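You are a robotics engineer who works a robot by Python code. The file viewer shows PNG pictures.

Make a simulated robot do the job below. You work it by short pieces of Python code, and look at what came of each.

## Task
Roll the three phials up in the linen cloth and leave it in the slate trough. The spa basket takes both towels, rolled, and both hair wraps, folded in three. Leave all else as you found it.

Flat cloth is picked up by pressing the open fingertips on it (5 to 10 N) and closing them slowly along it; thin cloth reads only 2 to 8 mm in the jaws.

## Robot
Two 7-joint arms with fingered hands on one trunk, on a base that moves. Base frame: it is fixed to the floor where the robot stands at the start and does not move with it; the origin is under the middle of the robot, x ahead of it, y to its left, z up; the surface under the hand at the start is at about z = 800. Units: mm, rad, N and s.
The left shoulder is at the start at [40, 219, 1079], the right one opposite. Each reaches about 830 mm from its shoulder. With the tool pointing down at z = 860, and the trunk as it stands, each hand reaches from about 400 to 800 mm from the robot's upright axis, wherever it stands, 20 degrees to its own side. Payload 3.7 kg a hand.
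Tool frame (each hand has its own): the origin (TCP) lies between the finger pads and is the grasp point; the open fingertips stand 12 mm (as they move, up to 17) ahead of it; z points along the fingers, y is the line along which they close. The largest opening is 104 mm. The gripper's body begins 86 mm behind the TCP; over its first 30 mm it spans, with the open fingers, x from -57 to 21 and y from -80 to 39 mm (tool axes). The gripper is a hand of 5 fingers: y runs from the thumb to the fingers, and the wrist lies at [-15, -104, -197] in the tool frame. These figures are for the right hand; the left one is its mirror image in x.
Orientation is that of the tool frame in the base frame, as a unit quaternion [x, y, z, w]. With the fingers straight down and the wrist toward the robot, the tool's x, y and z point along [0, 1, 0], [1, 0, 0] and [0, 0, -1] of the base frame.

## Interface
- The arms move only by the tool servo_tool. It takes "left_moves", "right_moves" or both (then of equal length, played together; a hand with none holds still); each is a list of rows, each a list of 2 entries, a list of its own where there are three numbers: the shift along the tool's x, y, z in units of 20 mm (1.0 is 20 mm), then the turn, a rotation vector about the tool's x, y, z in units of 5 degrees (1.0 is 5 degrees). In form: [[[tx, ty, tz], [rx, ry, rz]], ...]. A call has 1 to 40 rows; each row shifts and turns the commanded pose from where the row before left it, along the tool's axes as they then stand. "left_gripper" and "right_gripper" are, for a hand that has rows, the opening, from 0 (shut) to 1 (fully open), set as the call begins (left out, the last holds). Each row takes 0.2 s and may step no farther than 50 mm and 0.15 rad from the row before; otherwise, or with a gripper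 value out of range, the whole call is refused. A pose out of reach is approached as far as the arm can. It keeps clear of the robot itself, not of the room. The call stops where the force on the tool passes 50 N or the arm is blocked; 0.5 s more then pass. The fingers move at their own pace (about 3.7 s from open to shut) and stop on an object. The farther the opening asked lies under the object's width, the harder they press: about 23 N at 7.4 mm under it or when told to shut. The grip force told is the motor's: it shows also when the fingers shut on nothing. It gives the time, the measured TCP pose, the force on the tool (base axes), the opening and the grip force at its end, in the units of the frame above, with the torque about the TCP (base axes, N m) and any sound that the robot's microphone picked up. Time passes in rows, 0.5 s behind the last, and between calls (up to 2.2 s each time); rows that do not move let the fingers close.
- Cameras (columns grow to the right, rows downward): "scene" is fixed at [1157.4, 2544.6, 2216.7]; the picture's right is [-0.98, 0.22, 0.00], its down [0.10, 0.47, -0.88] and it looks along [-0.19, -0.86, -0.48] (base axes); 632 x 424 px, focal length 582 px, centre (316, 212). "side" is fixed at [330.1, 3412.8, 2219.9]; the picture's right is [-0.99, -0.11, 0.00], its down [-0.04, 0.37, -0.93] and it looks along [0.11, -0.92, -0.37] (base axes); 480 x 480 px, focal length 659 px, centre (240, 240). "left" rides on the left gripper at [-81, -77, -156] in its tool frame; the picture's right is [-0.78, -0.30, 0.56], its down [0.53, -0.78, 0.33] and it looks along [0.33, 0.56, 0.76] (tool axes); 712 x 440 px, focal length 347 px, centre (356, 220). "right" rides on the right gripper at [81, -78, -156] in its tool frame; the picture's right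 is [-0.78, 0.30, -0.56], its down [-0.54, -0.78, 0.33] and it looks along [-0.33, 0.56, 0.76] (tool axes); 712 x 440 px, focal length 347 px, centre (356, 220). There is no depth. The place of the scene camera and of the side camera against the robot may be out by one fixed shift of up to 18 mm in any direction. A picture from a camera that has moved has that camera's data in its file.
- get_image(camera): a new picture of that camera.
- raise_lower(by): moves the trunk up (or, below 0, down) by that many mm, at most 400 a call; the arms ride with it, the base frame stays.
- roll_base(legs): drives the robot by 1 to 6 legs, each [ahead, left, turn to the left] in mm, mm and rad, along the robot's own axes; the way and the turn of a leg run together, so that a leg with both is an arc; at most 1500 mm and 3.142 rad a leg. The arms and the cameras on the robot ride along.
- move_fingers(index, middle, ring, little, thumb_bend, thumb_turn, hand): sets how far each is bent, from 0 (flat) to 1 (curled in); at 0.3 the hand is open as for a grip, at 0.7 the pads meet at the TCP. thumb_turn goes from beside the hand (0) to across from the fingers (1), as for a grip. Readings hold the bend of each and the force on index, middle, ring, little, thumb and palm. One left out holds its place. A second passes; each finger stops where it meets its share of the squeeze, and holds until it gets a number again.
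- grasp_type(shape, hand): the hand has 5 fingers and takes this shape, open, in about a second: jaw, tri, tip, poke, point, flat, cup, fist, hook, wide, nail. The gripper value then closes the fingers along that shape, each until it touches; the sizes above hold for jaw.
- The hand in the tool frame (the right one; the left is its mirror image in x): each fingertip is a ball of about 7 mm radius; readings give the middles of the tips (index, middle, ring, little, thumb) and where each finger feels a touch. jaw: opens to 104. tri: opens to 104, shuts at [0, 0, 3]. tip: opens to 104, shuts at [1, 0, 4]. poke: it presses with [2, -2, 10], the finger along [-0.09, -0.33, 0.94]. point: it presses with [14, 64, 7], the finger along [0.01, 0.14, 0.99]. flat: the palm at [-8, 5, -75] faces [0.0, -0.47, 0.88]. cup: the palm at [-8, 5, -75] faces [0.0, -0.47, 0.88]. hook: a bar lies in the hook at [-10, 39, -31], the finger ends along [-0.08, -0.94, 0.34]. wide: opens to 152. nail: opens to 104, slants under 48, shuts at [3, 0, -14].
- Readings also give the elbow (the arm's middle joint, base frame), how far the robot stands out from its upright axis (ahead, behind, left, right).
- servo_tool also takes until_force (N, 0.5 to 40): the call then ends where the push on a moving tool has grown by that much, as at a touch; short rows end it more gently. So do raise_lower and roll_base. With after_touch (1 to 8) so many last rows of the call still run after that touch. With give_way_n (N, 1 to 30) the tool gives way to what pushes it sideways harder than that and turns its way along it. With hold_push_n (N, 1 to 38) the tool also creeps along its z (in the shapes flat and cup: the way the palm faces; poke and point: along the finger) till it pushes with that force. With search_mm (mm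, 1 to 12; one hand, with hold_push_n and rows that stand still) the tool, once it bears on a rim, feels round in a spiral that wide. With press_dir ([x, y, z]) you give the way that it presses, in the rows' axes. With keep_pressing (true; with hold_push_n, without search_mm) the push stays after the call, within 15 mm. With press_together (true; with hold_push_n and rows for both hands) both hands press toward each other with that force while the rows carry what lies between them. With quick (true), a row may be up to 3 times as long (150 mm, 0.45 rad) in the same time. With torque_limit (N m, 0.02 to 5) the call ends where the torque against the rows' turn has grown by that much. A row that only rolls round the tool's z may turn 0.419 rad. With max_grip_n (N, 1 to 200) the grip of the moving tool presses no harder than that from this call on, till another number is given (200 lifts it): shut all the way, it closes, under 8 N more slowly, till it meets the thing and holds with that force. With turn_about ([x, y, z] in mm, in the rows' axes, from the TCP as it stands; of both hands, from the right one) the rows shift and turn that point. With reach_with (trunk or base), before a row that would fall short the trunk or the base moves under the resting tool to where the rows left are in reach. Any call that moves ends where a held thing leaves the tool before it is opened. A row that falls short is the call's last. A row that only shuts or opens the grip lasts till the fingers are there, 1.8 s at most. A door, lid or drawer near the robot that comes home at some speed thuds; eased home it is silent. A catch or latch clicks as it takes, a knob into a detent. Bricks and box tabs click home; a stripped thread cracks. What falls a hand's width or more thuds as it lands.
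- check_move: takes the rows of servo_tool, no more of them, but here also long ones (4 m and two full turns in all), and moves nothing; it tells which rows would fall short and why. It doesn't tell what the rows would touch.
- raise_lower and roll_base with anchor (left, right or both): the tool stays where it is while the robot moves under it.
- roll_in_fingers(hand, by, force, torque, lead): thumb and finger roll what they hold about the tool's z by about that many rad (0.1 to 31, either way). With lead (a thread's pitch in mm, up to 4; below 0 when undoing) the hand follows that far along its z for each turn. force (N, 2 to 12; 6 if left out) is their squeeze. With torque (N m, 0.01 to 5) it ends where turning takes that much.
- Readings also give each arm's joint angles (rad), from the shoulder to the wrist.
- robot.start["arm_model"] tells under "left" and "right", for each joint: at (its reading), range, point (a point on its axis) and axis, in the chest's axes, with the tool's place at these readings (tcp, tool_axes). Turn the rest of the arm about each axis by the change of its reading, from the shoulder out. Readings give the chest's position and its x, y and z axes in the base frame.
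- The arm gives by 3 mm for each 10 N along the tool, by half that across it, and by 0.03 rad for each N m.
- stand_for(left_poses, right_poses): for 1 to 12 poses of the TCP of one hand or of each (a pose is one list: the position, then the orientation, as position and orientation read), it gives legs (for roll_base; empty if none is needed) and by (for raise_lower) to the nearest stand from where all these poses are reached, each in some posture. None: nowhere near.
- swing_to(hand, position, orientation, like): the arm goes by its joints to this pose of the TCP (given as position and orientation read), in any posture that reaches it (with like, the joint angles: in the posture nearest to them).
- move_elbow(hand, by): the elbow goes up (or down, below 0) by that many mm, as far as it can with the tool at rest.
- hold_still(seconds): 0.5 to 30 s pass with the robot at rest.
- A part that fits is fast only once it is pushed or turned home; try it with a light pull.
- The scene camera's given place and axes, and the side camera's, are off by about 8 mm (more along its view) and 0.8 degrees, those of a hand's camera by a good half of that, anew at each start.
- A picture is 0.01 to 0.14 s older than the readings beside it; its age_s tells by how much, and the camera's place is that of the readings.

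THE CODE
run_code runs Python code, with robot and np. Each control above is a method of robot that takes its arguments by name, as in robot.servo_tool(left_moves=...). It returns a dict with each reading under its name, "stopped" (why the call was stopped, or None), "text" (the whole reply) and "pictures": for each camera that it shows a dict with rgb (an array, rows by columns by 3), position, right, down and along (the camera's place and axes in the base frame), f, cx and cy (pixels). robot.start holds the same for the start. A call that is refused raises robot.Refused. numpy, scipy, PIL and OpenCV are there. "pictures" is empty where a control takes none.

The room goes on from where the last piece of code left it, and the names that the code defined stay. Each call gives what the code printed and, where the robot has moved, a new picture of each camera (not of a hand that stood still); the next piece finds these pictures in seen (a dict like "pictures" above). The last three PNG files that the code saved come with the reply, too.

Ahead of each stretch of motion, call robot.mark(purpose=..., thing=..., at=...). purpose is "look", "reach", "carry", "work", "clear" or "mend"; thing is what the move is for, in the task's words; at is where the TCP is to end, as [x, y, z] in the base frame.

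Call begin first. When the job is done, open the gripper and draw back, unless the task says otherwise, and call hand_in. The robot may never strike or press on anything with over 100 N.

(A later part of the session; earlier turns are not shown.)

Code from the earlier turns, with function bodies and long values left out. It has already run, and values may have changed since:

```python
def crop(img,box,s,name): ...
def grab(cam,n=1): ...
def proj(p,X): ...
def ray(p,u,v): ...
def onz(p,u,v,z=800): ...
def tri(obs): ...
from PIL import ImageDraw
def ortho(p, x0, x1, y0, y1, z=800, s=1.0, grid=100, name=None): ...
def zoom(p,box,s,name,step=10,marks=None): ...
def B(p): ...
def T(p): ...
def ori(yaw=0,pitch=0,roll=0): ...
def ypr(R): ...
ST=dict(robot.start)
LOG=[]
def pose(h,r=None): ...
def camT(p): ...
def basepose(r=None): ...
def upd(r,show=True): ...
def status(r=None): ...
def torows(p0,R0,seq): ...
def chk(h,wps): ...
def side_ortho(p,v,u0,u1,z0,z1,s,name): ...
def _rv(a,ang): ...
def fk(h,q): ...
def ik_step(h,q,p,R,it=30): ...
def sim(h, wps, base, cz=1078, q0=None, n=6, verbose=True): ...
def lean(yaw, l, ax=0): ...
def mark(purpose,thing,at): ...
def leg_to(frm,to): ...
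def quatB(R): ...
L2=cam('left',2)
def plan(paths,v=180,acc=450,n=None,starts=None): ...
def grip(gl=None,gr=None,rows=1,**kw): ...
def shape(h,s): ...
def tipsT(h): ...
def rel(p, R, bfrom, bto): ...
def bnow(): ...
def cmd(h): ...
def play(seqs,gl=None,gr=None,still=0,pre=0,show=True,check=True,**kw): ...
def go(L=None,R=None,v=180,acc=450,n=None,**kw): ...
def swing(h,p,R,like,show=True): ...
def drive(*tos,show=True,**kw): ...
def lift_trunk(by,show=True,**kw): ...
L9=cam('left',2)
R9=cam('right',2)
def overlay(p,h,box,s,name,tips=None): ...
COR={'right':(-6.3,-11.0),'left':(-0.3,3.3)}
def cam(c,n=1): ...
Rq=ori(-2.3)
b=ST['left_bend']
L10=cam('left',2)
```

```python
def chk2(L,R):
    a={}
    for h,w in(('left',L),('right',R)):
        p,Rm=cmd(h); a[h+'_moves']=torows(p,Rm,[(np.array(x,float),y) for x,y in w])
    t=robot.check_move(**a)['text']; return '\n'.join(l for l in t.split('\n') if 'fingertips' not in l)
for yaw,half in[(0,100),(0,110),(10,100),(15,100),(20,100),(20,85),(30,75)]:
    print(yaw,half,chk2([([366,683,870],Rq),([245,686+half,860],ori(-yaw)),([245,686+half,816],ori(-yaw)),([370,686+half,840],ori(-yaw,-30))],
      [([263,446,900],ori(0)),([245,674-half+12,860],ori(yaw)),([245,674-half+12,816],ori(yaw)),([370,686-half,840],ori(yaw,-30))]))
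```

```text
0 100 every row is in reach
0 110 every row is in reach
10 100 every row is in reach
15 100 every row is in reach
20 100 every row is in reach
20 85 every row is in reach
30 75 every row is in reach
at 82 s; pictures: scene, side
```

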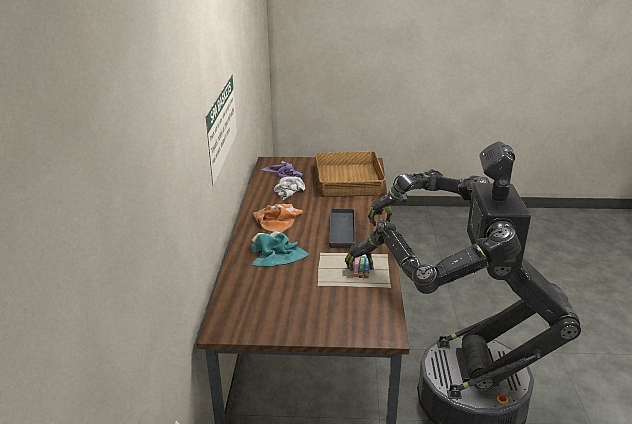

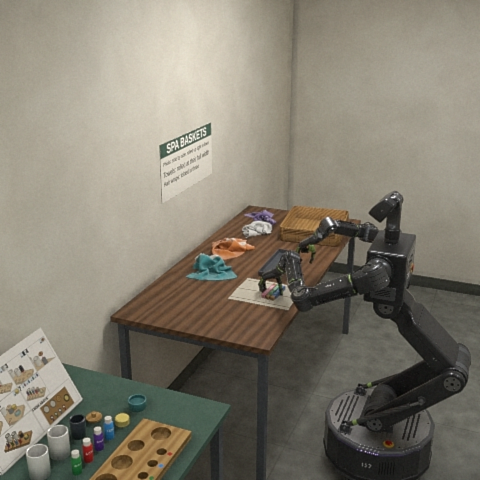

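```python
mark('reach','linen cloth',[245,789,835])
RLn=ori(-12,2); RRn=ori(12,2)
go(L=[([366,683,850],Rq),([310,745,870],ori(-8,1)),([248,789,860],RLn)],R=[([262,470,895],ori(2)),([255,530,880],ori(8,1)),([248,575,860],RRn)],v=150,show=False)
shape('left','tri')
go(L=[([246,789,828],RLn)],R=[([246,575,828],RRn)],n=14,v=20,gl=0.2,gr=0.2)
def both(u0,u1,v0,v1,z=805,s=2.5,grid=20,tips=True):
    global LC,RC
    LC=cam('left');RC=cam('right'); ims=[]
    for h,c in(('left',LC),('right',RC)):
        im=ortho(c,u0,u1,v0,v1,z,s,grid=grid); d=ImageDraw.Draw(im,'RGBA')
        if tips:
            for i,t in enumerate(tipsT(h)):
                if ST[h+'_shape']=='tri' and i in(2,3): continue
                x=(v1-t[1])*s;y=(u1-t[0])*s; d.ellipse([x-7*s,y-7*s,x+7*s,y+7*s],outline=(255,0,0,255))
        ims.append(im)
    ims[0].save('a.png'); ims[1].save('b.png')
both(180,420,520,860,805,3)
```

```text
t=89.2 stopped: None | base u,v,deg -206 677 -0.3 chest z 1078
  L [247.  790.8 828.1] ypr [-12.1   1.9  -0.2] F [ 0.1 -0.2 -0.2] w 20.5 gf 0.0 ff [0.0, 0.0, 0.0, 0.0, 0.0, 0.0] elb [  44. 1094.  940.]
  R [246.3 574.5 829.3] ypr [12.2  2.1  0.1] F [0.  0.2 0.1] w 20.1 gf 0.0 ff [0.0, 0.1, 0.0, 0.0, 0.1, 0.0] elb [ 49. 269. 943.]
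   > left joints allow a turn about the tool's z of: [3.84, -1.745]
   > right joints allow a turn about the tool's z of: [1.745, -3.84]
at 89 s; pictures: scene, right, left, side, a.png, b.png
```

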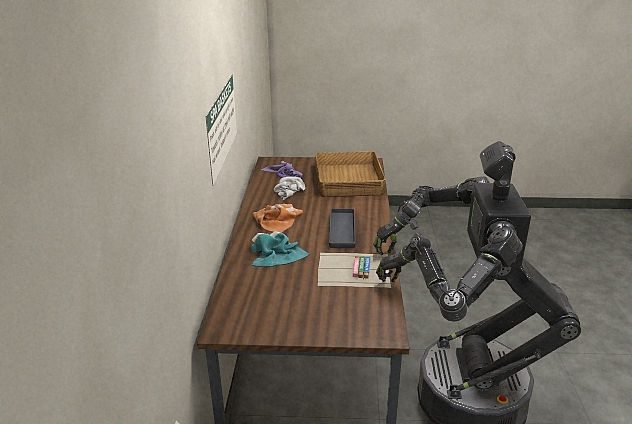

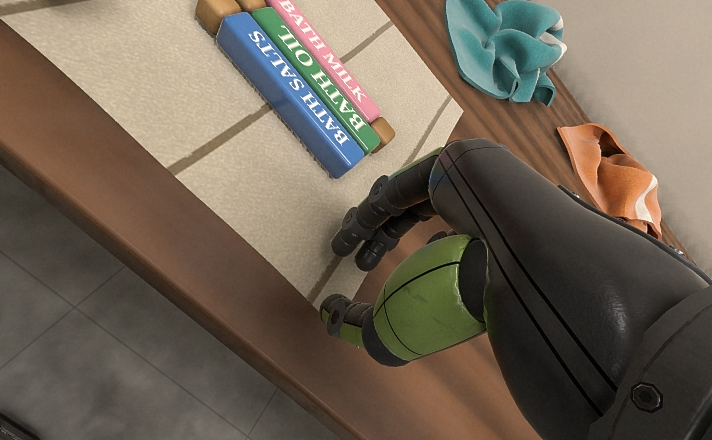

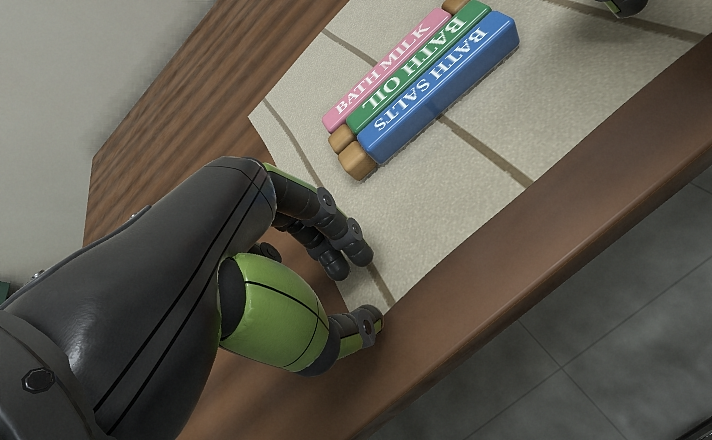

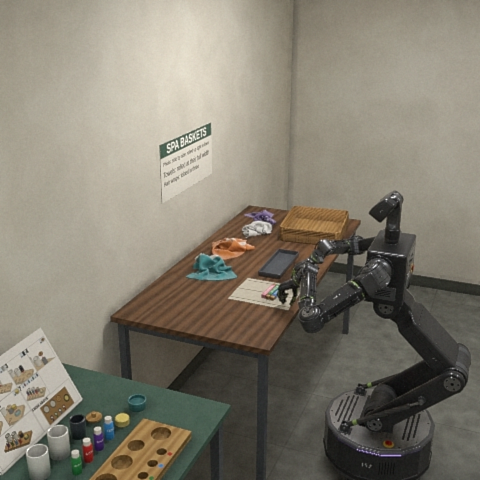

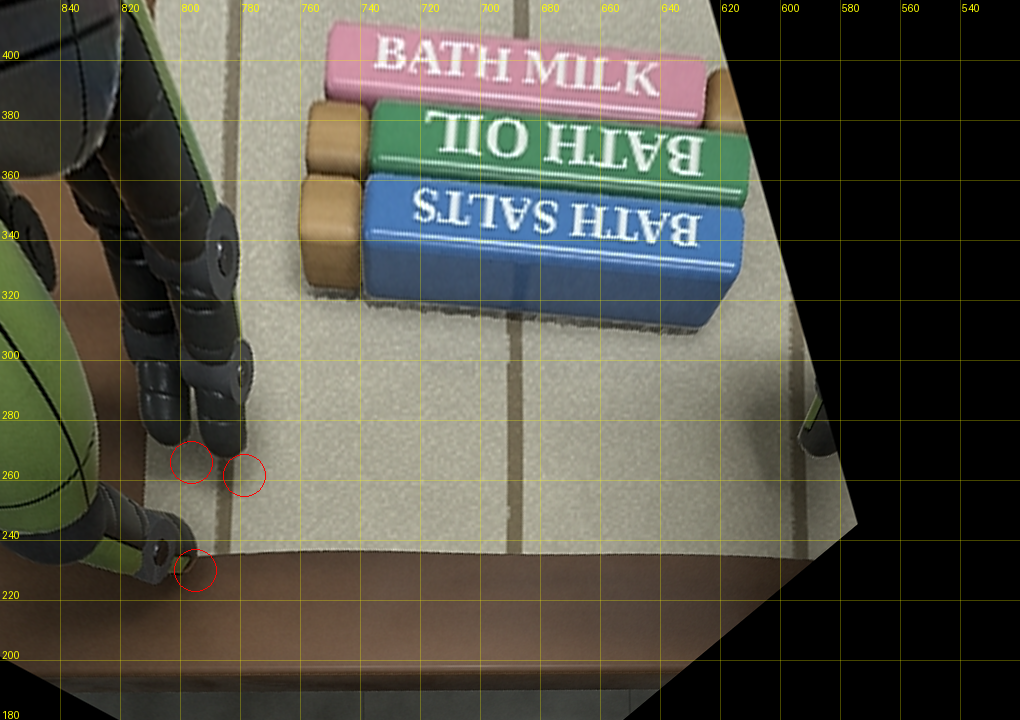

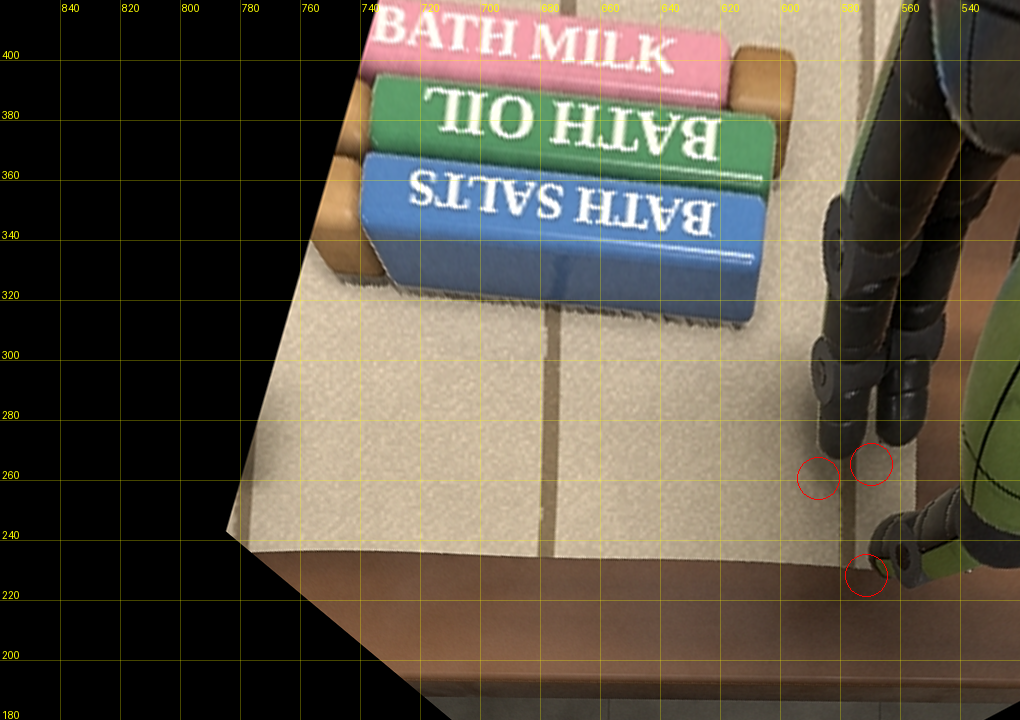

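```python
go(L=[([255,788,821],RLn)],R=[([251.5,577,821],RRn)],v=40,show=False)
play({'left':[],'right':[]},still=5,hold_push_n=6)
print(tipsT('left')[[0,1,4]],tipsT('right')[[0,1,4]])
grip(gl=0,gr=0,rows=7,hold_push_n=6,max_grip_n=20)
print(ST['left_fingertips'],ST['right_fingertips'])
LC=cam('left');RC=cam('right')
zoom(LC,(280,180,500,380),4,'a.png',step=0);zoom(RC,(212,180,432,380),4,'b.png',step=0)
```

```text
t=92.3 stopped: None | base u,v,deg -206 677 -0.3 chest z 1078
  L [256.2 789.9 812.6] ypr [-12.1   1.8  -0.3] F [-0.3  0.3  5. ] w 21.1 gf 0.0 ff [0.0, 0.0, 0.0, 0.0, 2.4, 0.0] elb [  41. 1091.  934.]
  R [252.5 575.8 813.5] ypr [12.2  2.1  0.1] F [-0.8  0.2  7.6] w 20.1 gf 0.0 ff [0.0, 0.1, 0.1, 0.0, 3.8, 0.0] elb [ 46. 270. 936.]
   > left joints allow a turn about the tool's z of: [3.84, -0.698]
   > right joints allow a turn about the tool's z of: [1.92, -3.84]
[[270.8 777.8 808.8]
 [275.  795.5 808.8]
 [239.  794.1 808.3]] [[266.8 588.5 810.2]
 [271.4 570.8 810.5]
 [233.6 570.9 810.5]]
t=96.1 stopped: None | base u,v,deg -206 677 -0.3 chest z 1077
  L [256.  789.2 811.5] ypr [-12.1   2.1  -0.3] F [-0.2 -1.   5.6] w 0.0 gf 20.1 ff [0.1, 0.0, 0.0, 0.0, 0.0, 0.0] elb [  41. 1091.  933.]
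  R [253.2 575.4 811.4] ypr [12.2  2.4  0.1] F [-0.1 -0.1  6. ] w 0.0 gf 19.8 ff [0.2, 0.1, 0.0, 0.0, 0.0, 0.1] elb [ 45. 270. 935.]
   > left joints allow a turn about the tool's z of: [3.84, -0.698]
   > right joints allow a turn about the tool's z of: [1.92, -3.84]
[[-10.4, -2.4, 2.7], [8.9, -2.6, 3.2], [25.2, -5.2, -65.0], [37.3, -5.9, -71.2], [-1.6, -2.2, 2.2]] [[8.8, 0.4, 3.1], [-9.6, -3.0, 2.2], [-25.8, -3.9, -65.3], [-37.1, -6.2, -71.3], [0.8, 2.7, 1.0]]
at 96 s; pictures: scene, right, left, side, a.png, b.png
```

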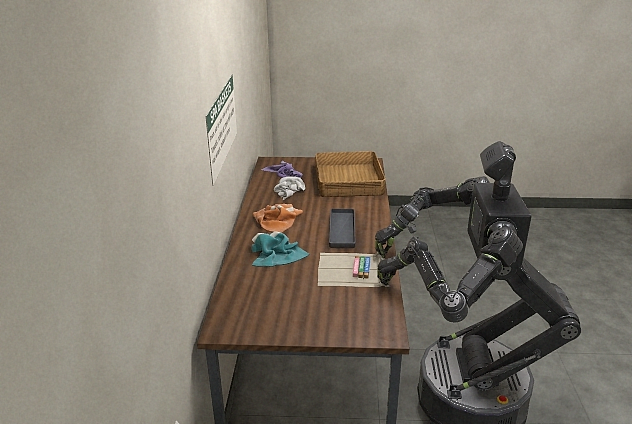

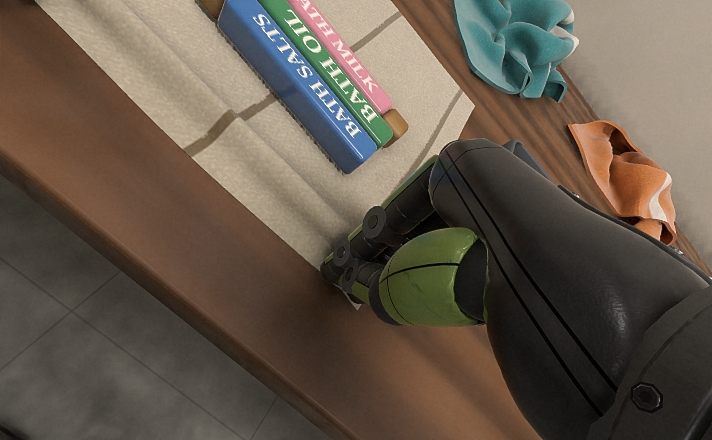

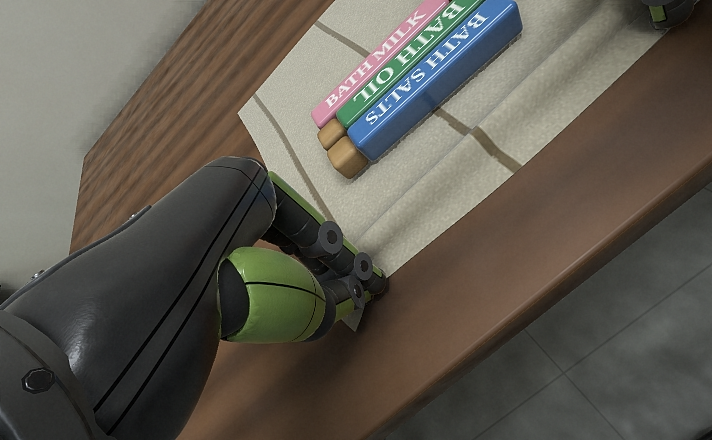

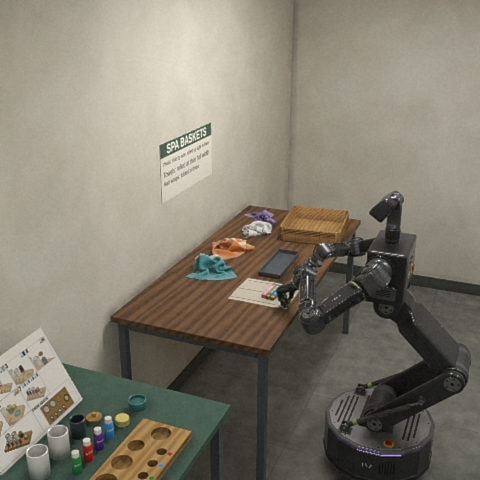

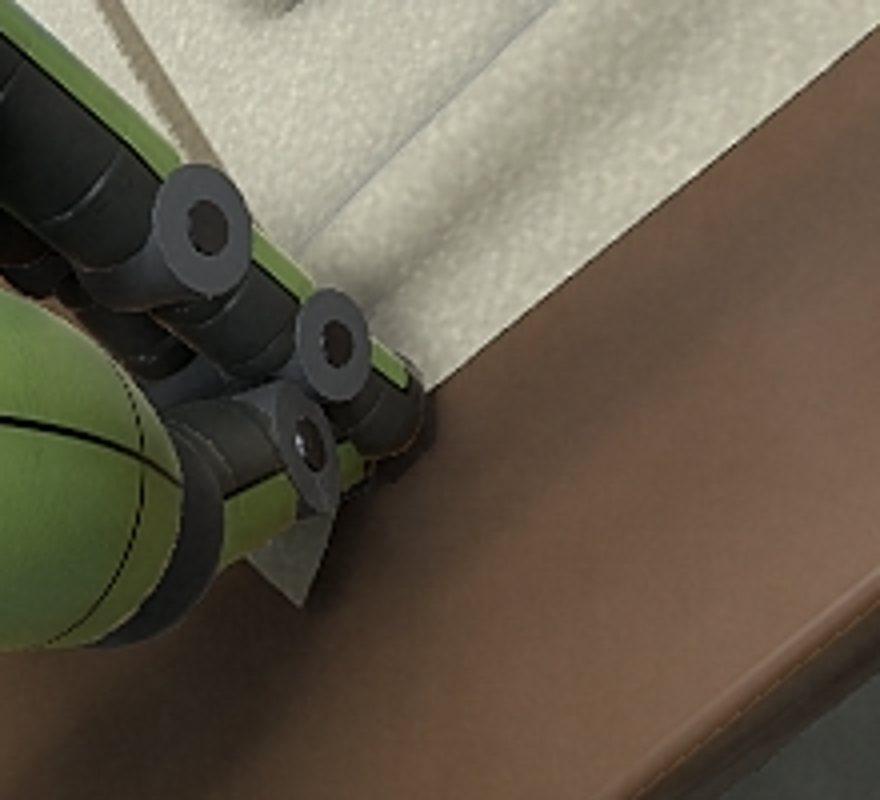

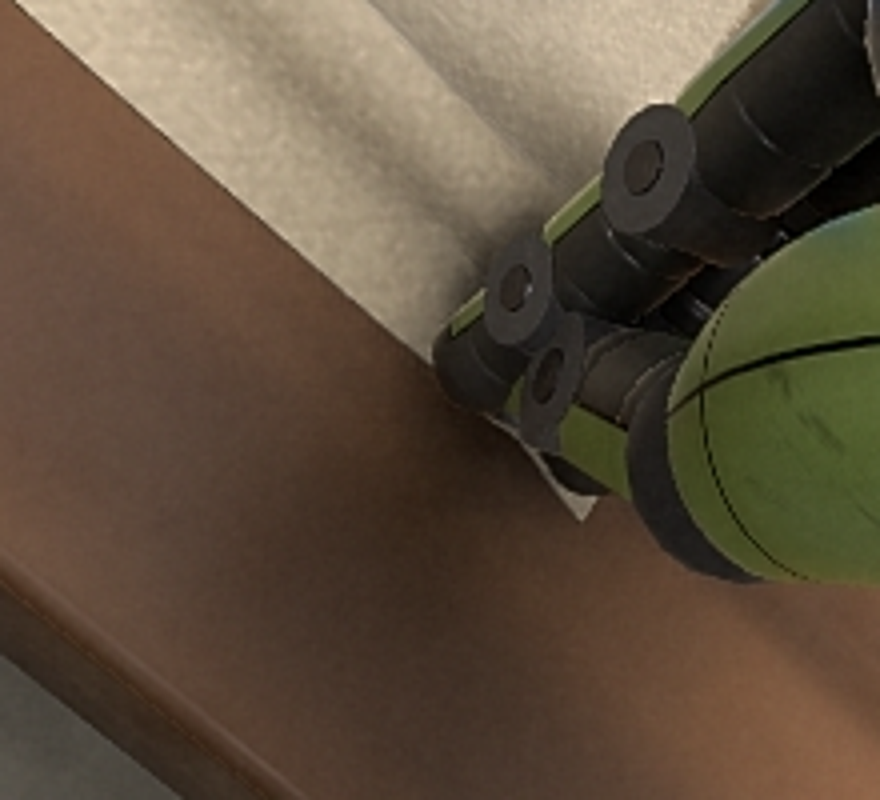

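```python
mark('work','linen cloth',[262,789,838])
go(L=[([260,788,838],RLn)],R=[([257,577,838],RRn)],v=40)
print(ST['left_fingertips'],ST['right_fingertips'])
def hz(s=4):
    global LC,RC
    LC=cam('left');RC=cam('right')
    zoom(LC,(250,150,520,400),s,'a.png',step=0);zoom(RC,(192,150,462,400),s,'b.png',step=0)
hz()
```

```text
t=97.6 stopped: None | base u,v,deg -206 677 -0.3 chest z 1078
  L [260.  787.4 836.3] ypr [-12.1   1.8  -0.3] F [-0.1 -0.3 -0.1] w 0.0 gf 3.2 ff [0.0, 0.0, 0.0, 0.0, 0.0, 0.0] elb [  51. 1087.  942.]
  R [256.6 576.7 836.5] ypr [12.3  2.1  0.1] F [0.3 0.3 0.6] w 0.0 gf 2.6 ff [0.0, 0.1, 0.0, 0.0, 0.0, 0.0] elb [ 54. 274. 945.]
   > left joints allow a turn about the tool's z of: [3.84, -1.92]
   > right joints allow a turn about the tool's z of: [1.92, -3.84]
[[-9.3, 2.1, 4.1], [9.1, 0.4, 3.1], [24.5, -5.1, -62.6], [35.8, -6.4, -68.4], [-0.7, -3.6, 1.8]] [[10.2, 3.2, 3.7], [-9.6, -0.5, 2.5], [-24.6, -6.5, -57.1], [-36.8, -7.7, -64.6], [0.4, 1.8, -0.8]]
at 98 s; pictures: scene, right, left, side, a.png, b.png
```

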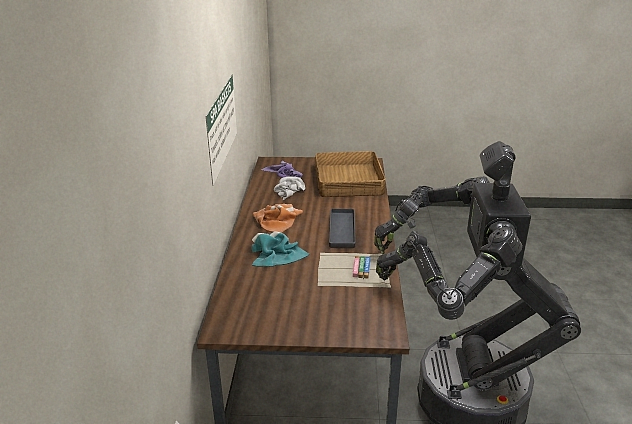

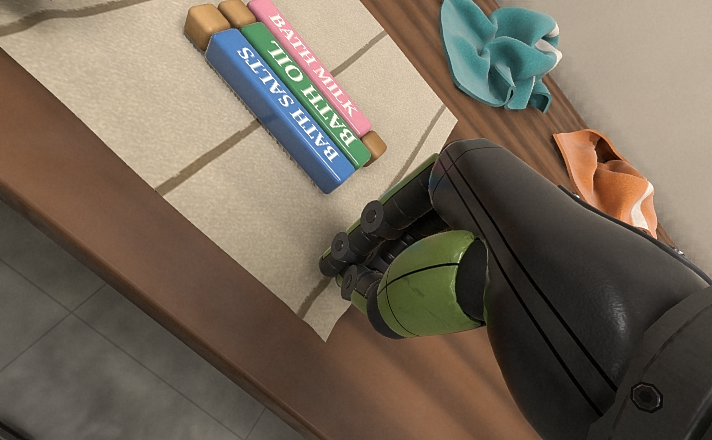

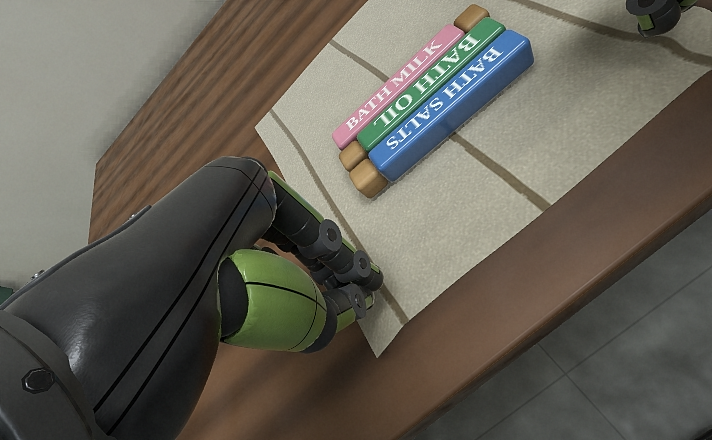

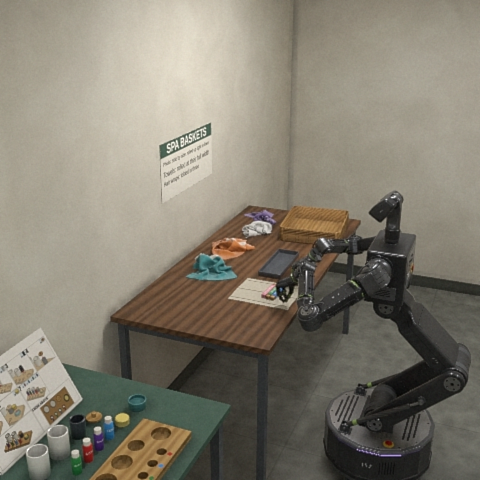

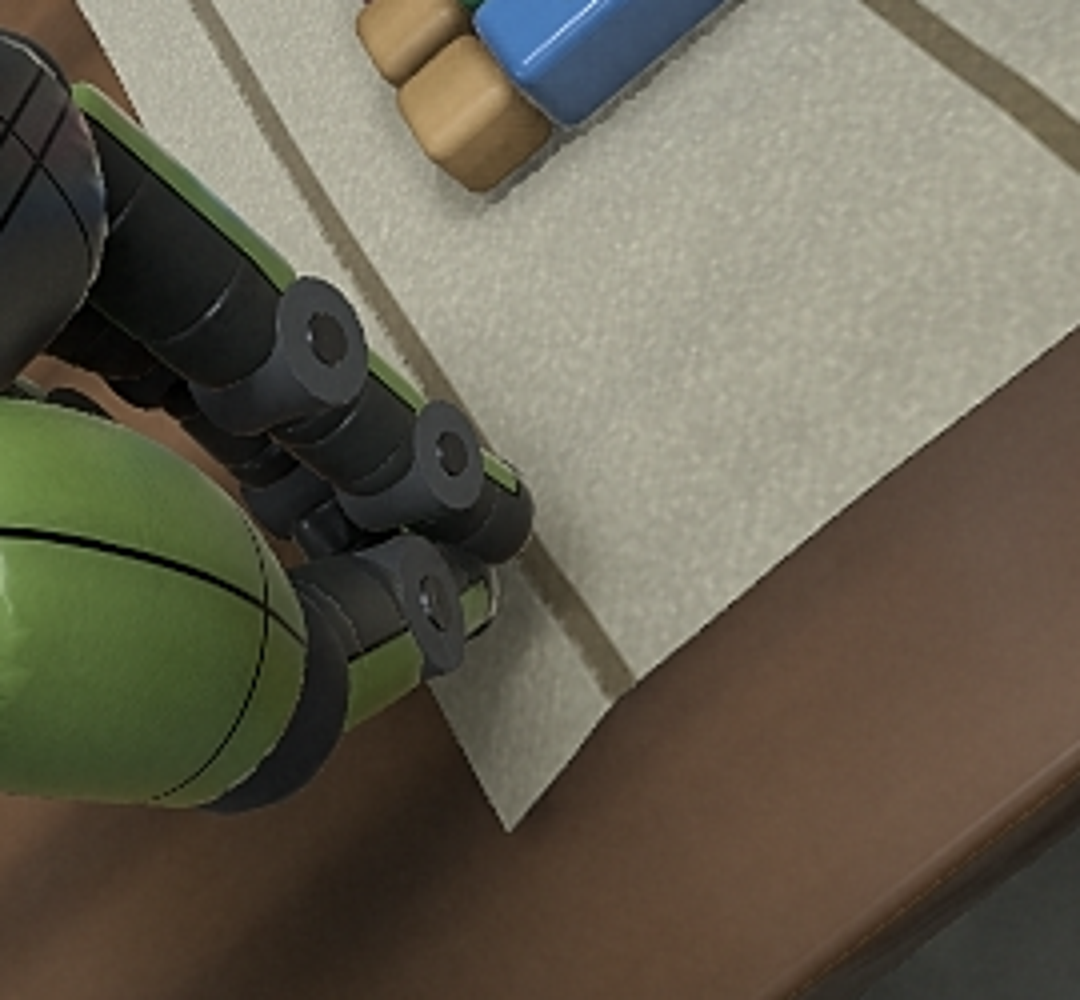

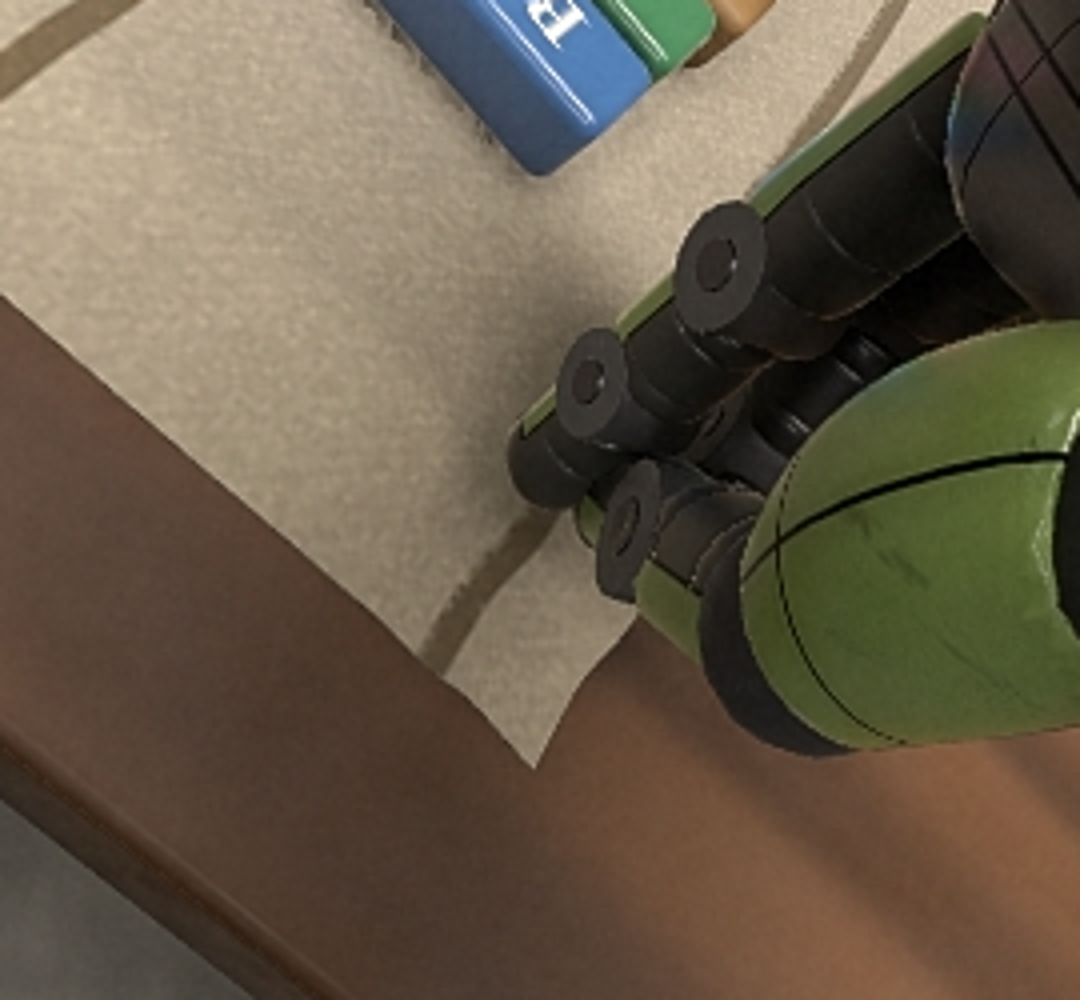

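```python
mark('mend','linen cloth',[258,785,812])
shape('left','jaw');shape('right','jaw')
RLn=ori(-12,-1.5); RRn=ori(12,-1.5)
go(L=[([258,784,826],RLn)],R=[([255,581,826],RRn)],n=13,v=20,gl=0.28,gr=0.28)
print(ST['left_fingertips'],ST['right_fingertips'])
both(180,420,520,860,802,3)
```

```text
t=103.9 stopped: None | base u,v,deg -206 677 -0.3 chest z 1078
  L [258.2 784.8 823.7] ypr [-12.1  -1.6  -0.2] F [-0.  -0.2  0.1] w 28.1 gf 0.1 ff [0.0, 0.1, 0.0, 0.1, 0.0, 0.0] elb [  55. 1080.  939.]
  R [254.4 580.3 824.8] ypr [12.2 -1.4  0. ] F [ 0.3 -0.   0. ] w 29.0 gf 0.0 ff [0.1, 0.0, 0.0, 0.0, 0.0, 0.0] elb [ 59. 281. 942.]
   > left joints allow a turn about the tool's z of: [3.84, -1.92]
   > right joints allow a turn about the tool's z of: [1.92, -3.84]
[[-6.1, 21.8, 3.8], [10.8, 20.6, 4.1], [26.9, 21.4, -0.3], [42.5, 23.8, -11.9], [0.6, -22.4, 3.6]] [[6.5, 21.4, 4.7], [-10.6, 22.0, 4.7], [-27.7, 22.0, -1.1], [-42.5, 24.5, -11.8], [0.1, -23.3, 2.6]]
at 104 s; pictures: scene, right, left, side, a.png, b.png
```

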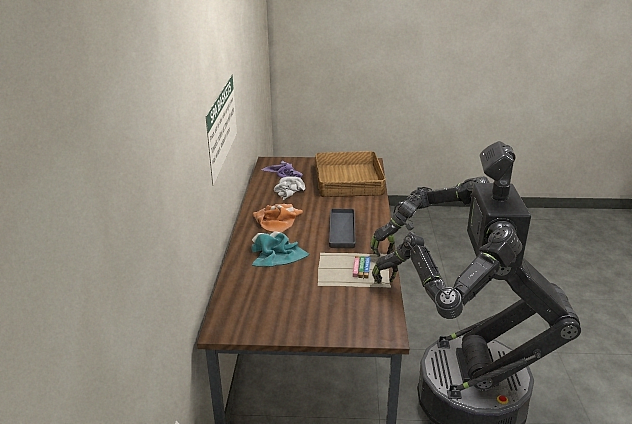

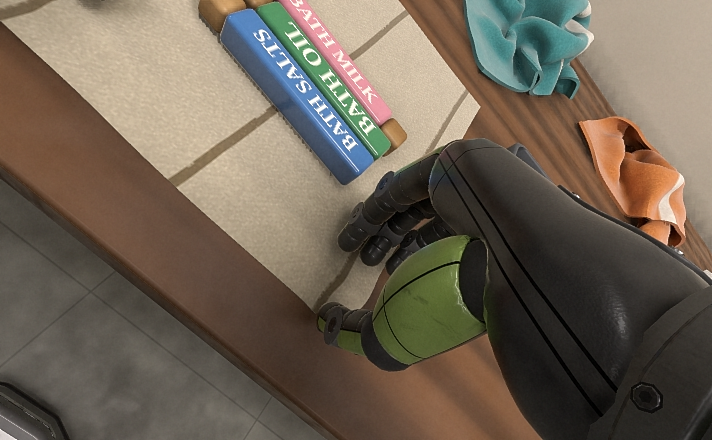

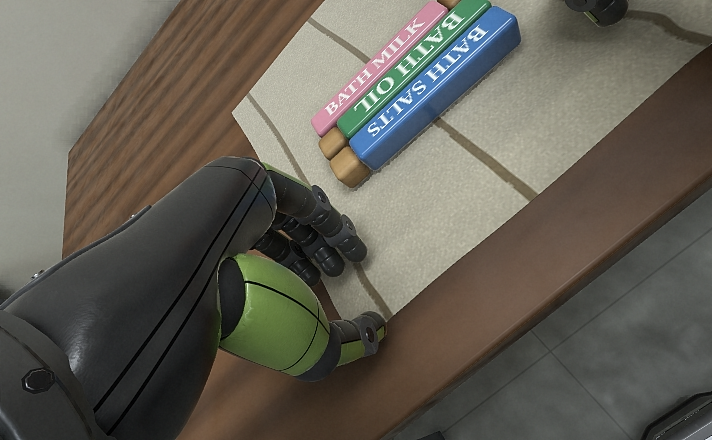

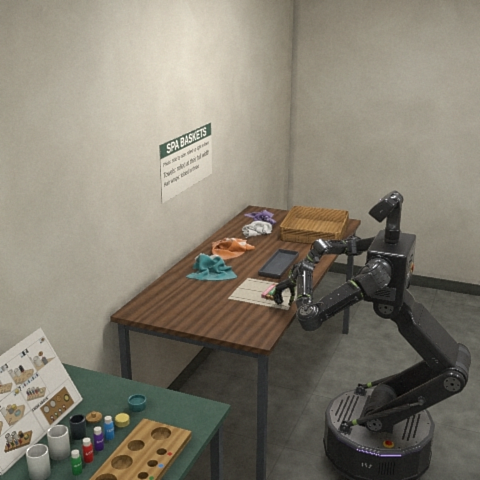

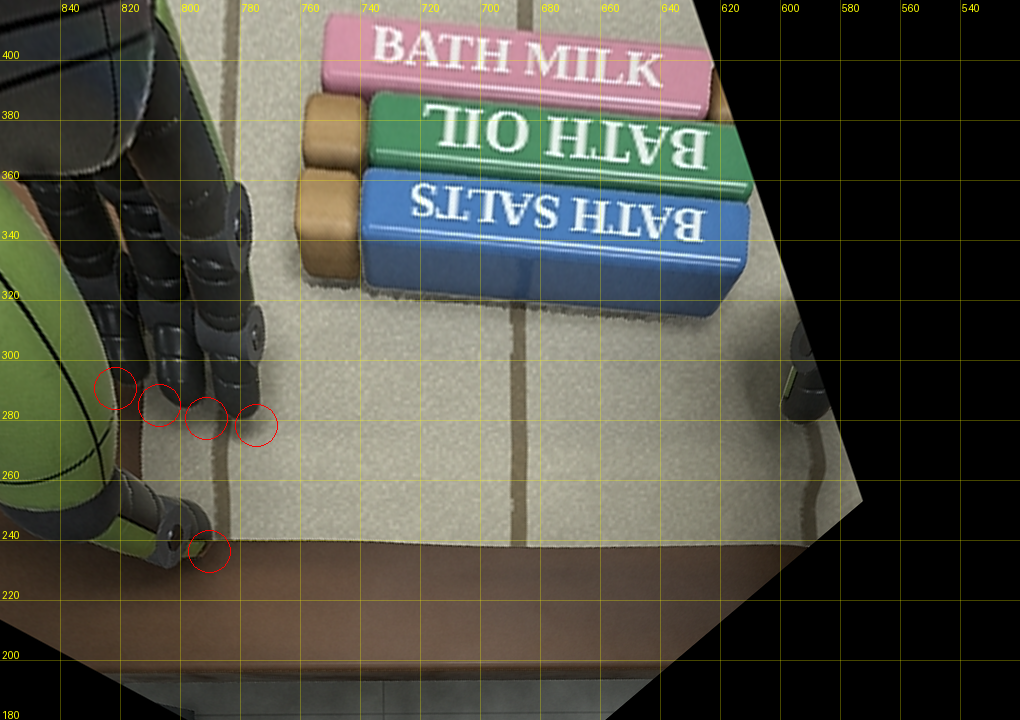

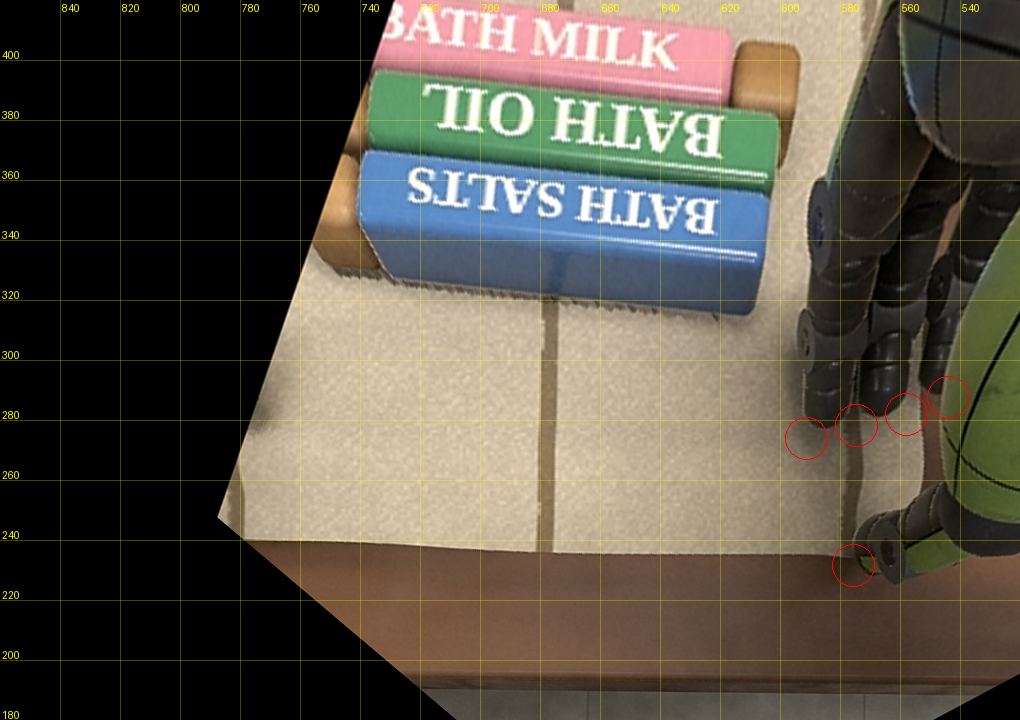

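```python
go(L=[([264.5,783,819],RLn)],R=[([261,581.5,819],RRn)],v=30,still=6,hold_push_n=9)
print(ST['left_fingertips'],ST['right_fingertips'])
grip(gl=0,gr=0,rows=8,hold_push_n=9,max_grip_n=20)
print(ST['left_fingertips'],ST['right_fingertips'])
hz()
```

```text
t=106.0 stopped: None | base u,v,deg -206 677 -0.3 chest z 1077
  L [264.3 782.9 812.1] ypr [-12.1  -0.9  -0.2] F [-0.6  0.9  9. ] w 29.0 gf 0.1 ff [0.9, 0.1, 0.1, 0.0, 0.0, 0.0] elb [  53. 1077.  934.]
  R [260.4 581.7 813. ] ypr [12.3 -0.6  0.2] F [-1.2  0.5  8.9] w 29.0 gf 0.0 ff [0.9, 0.0, 0.0, 0.1, 0.0, 0.0] elb [ 55. 282. 936.]
   > left joints allow a turn about the tool's z of: [3.665, -1.92]
   > right joints allow a turn about the tool's z of: [1.92, -3.665]
[[-6.1, 21.8, 3.8], [10.8, 20.6, 4.1], [26.9, 21.4, -0.3], [42.5, 23.8, -11.9], [-0.8, -22.8, 3.1]] [[6.0, 19.4, 3.6], [-11.0, 22.9, 3.9], [-27.7, 22.0, -1.1], [-42.5, 24.5, -11.8], [0.2, -21.9, 2.4]]
t=109.5 stopped: None | base u,v,deg -206 677 -0.3 chest z 1078
  L [264.1 781.7 812.1] ypr [-12.2  -1.3  -0.4] F [ 0.5 -3.   7.5] w 0.0 gf 19.8 ff [0.0, 0.0, 0.1, 0.0, 1.6, 0.1] elb [  54. 1077.  934.]
  R [261.2 582.4 813.1] ypr [12.3 -0.8  0.1] F [-0.7  1.3 11.3] w 0.0 gf 20.5 ff [0.0, 0.0, 0.1, 0.1, 0.2, 0.0] elb [ 57. 284. 936.]
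   > left joints allow a turn about the tool's z of: [3.665, -1.92]
   > right joints allow a turn about the tool's z of: [1.92, -3.665]
[[-5.5, 5.8, 5.3], [10.1, 2.0, 3.7], [28.3, 0.1, -0.6], [42.9, 1.8, -12.1], [0.3, -6.1, 3.2]] [[7.2, 3.5, 4.9], [-10.8, 3.9, 4.3], [-27.7, -0.2, -0.1], [-42.7, 0.7, -12.5], [-1.1, -5.7, 3.6]]
at 111 s; pictures: scene, right, left, side, a.png, b.png
```

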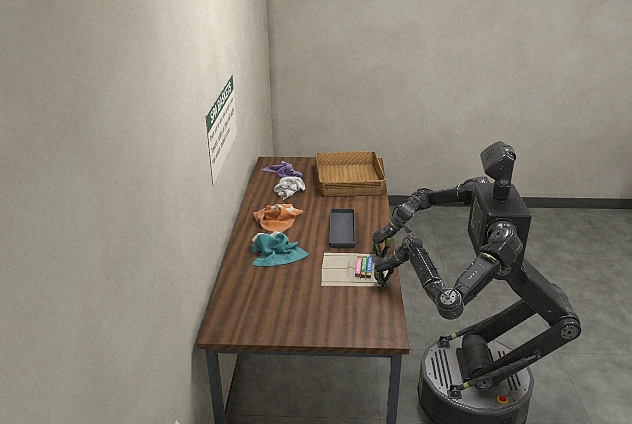

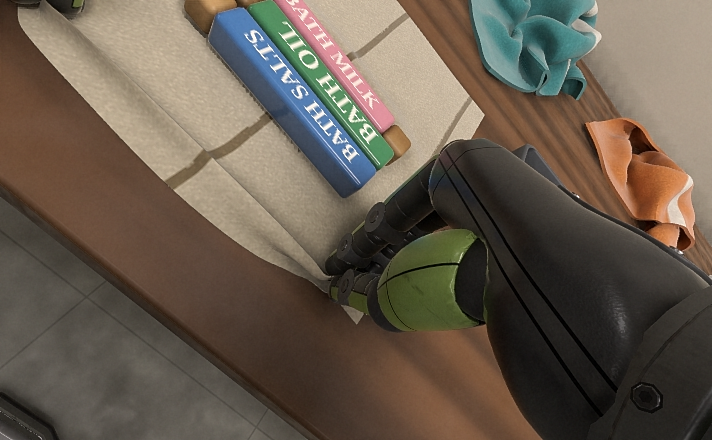

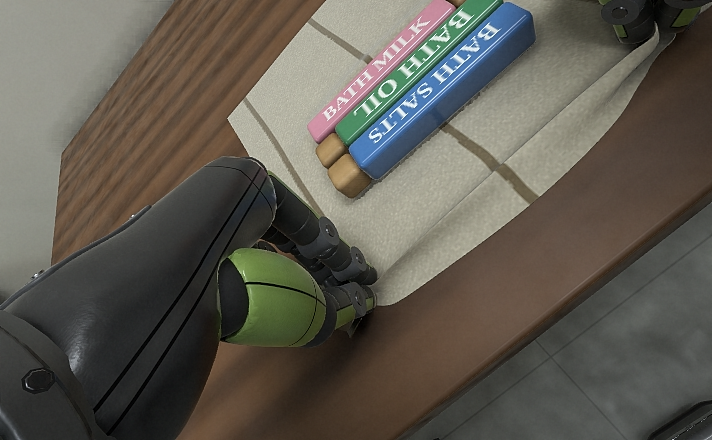

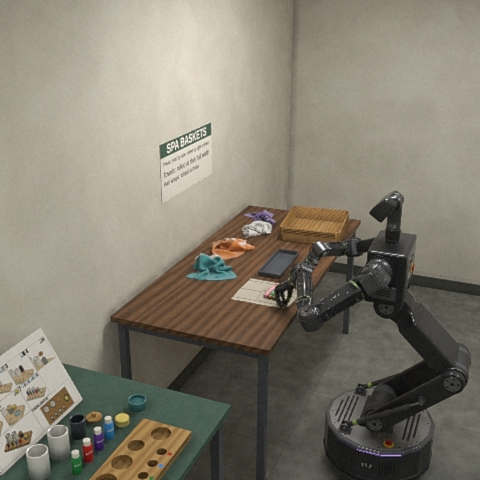

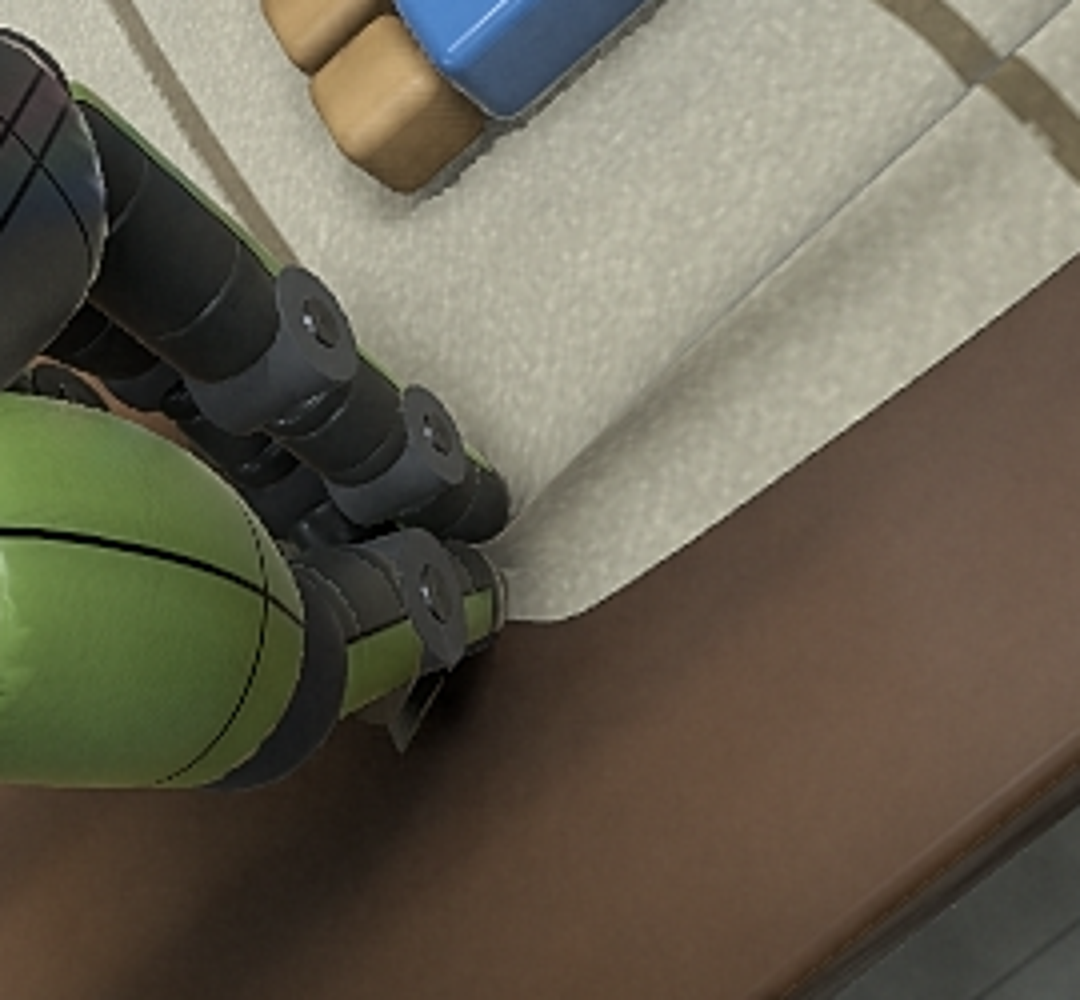

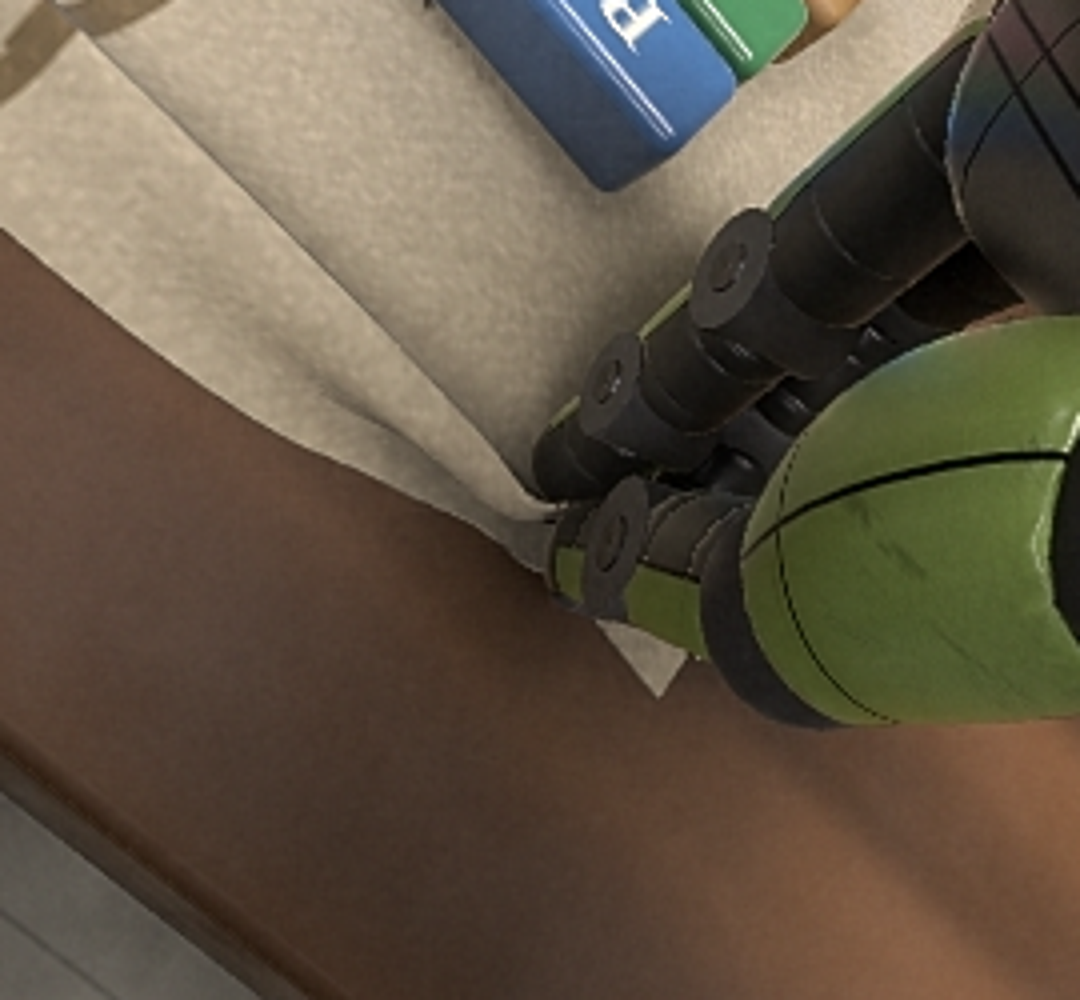

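```python
mark('work','linen cloth',[335,783,842])
def two(pts,vl,vr,yaw=12,du=(0,0),dz=(0,0)):
    L=[([u+du[0],vl,z+dz[0]],ori(-yaw,pt)) for u,z,pt in pts]; R=[([u+du[1],vr,z+dz[1]],ori(yaw,pt)) for u,z,pt in pts]
    return dict(L=L,R=R)
go(**two([(266,828,-4),(283,846,-12),(310,852,-22),(333,843,-32)],783,581.5,du=(3,-5)),v=70,acc=200)
print(ST['left_fingertips'],ST['right_fingertips'])
```

```text
t=115.9 stopped: None | base u,v,deg -206 677 -0.3 chest z 1077
  L [336.3 782.5 840.1] ypr [-12.4 -31.9  -0.2] F [-0.4 -3.9  0.2] w 0.0 gf 19.9 ff [0.0, 0.0, 0.0, 0.1, 0.0, 0.1] elb [132. 975. 994.]
  R [326.9 582.  840.9] ypr [ 12.2 -31.9   0.5] F [0.2 3.5 0.3] w 0.0 gf 19.0 ff [0.0, 0.0, 0.0, 0.0, 0.1, 0.0] elb [129. 381. 994.]
   > left joints allow a turn about the tool's z of: [1.222, -1.396]
   > right joints allow a turn about the tool's z of: [1.396, -1.222]
[[-5.5, 5.8, 5.3], [11.6, 1.6, 4.2], [28.3, 0.1, -0.6], [42.9, 1.8, -12.1], [0.2, -6.5, 3.0]] [[7.2, 3.5, 4.9], [-11.0, 4.1, 5.6], [-27.7, -0.2, -0.1], [-42.7, 0.7, -12.5], [0.5, -5.5, 4.6]]
at 116 s; pictures: scene, right, left, side
```

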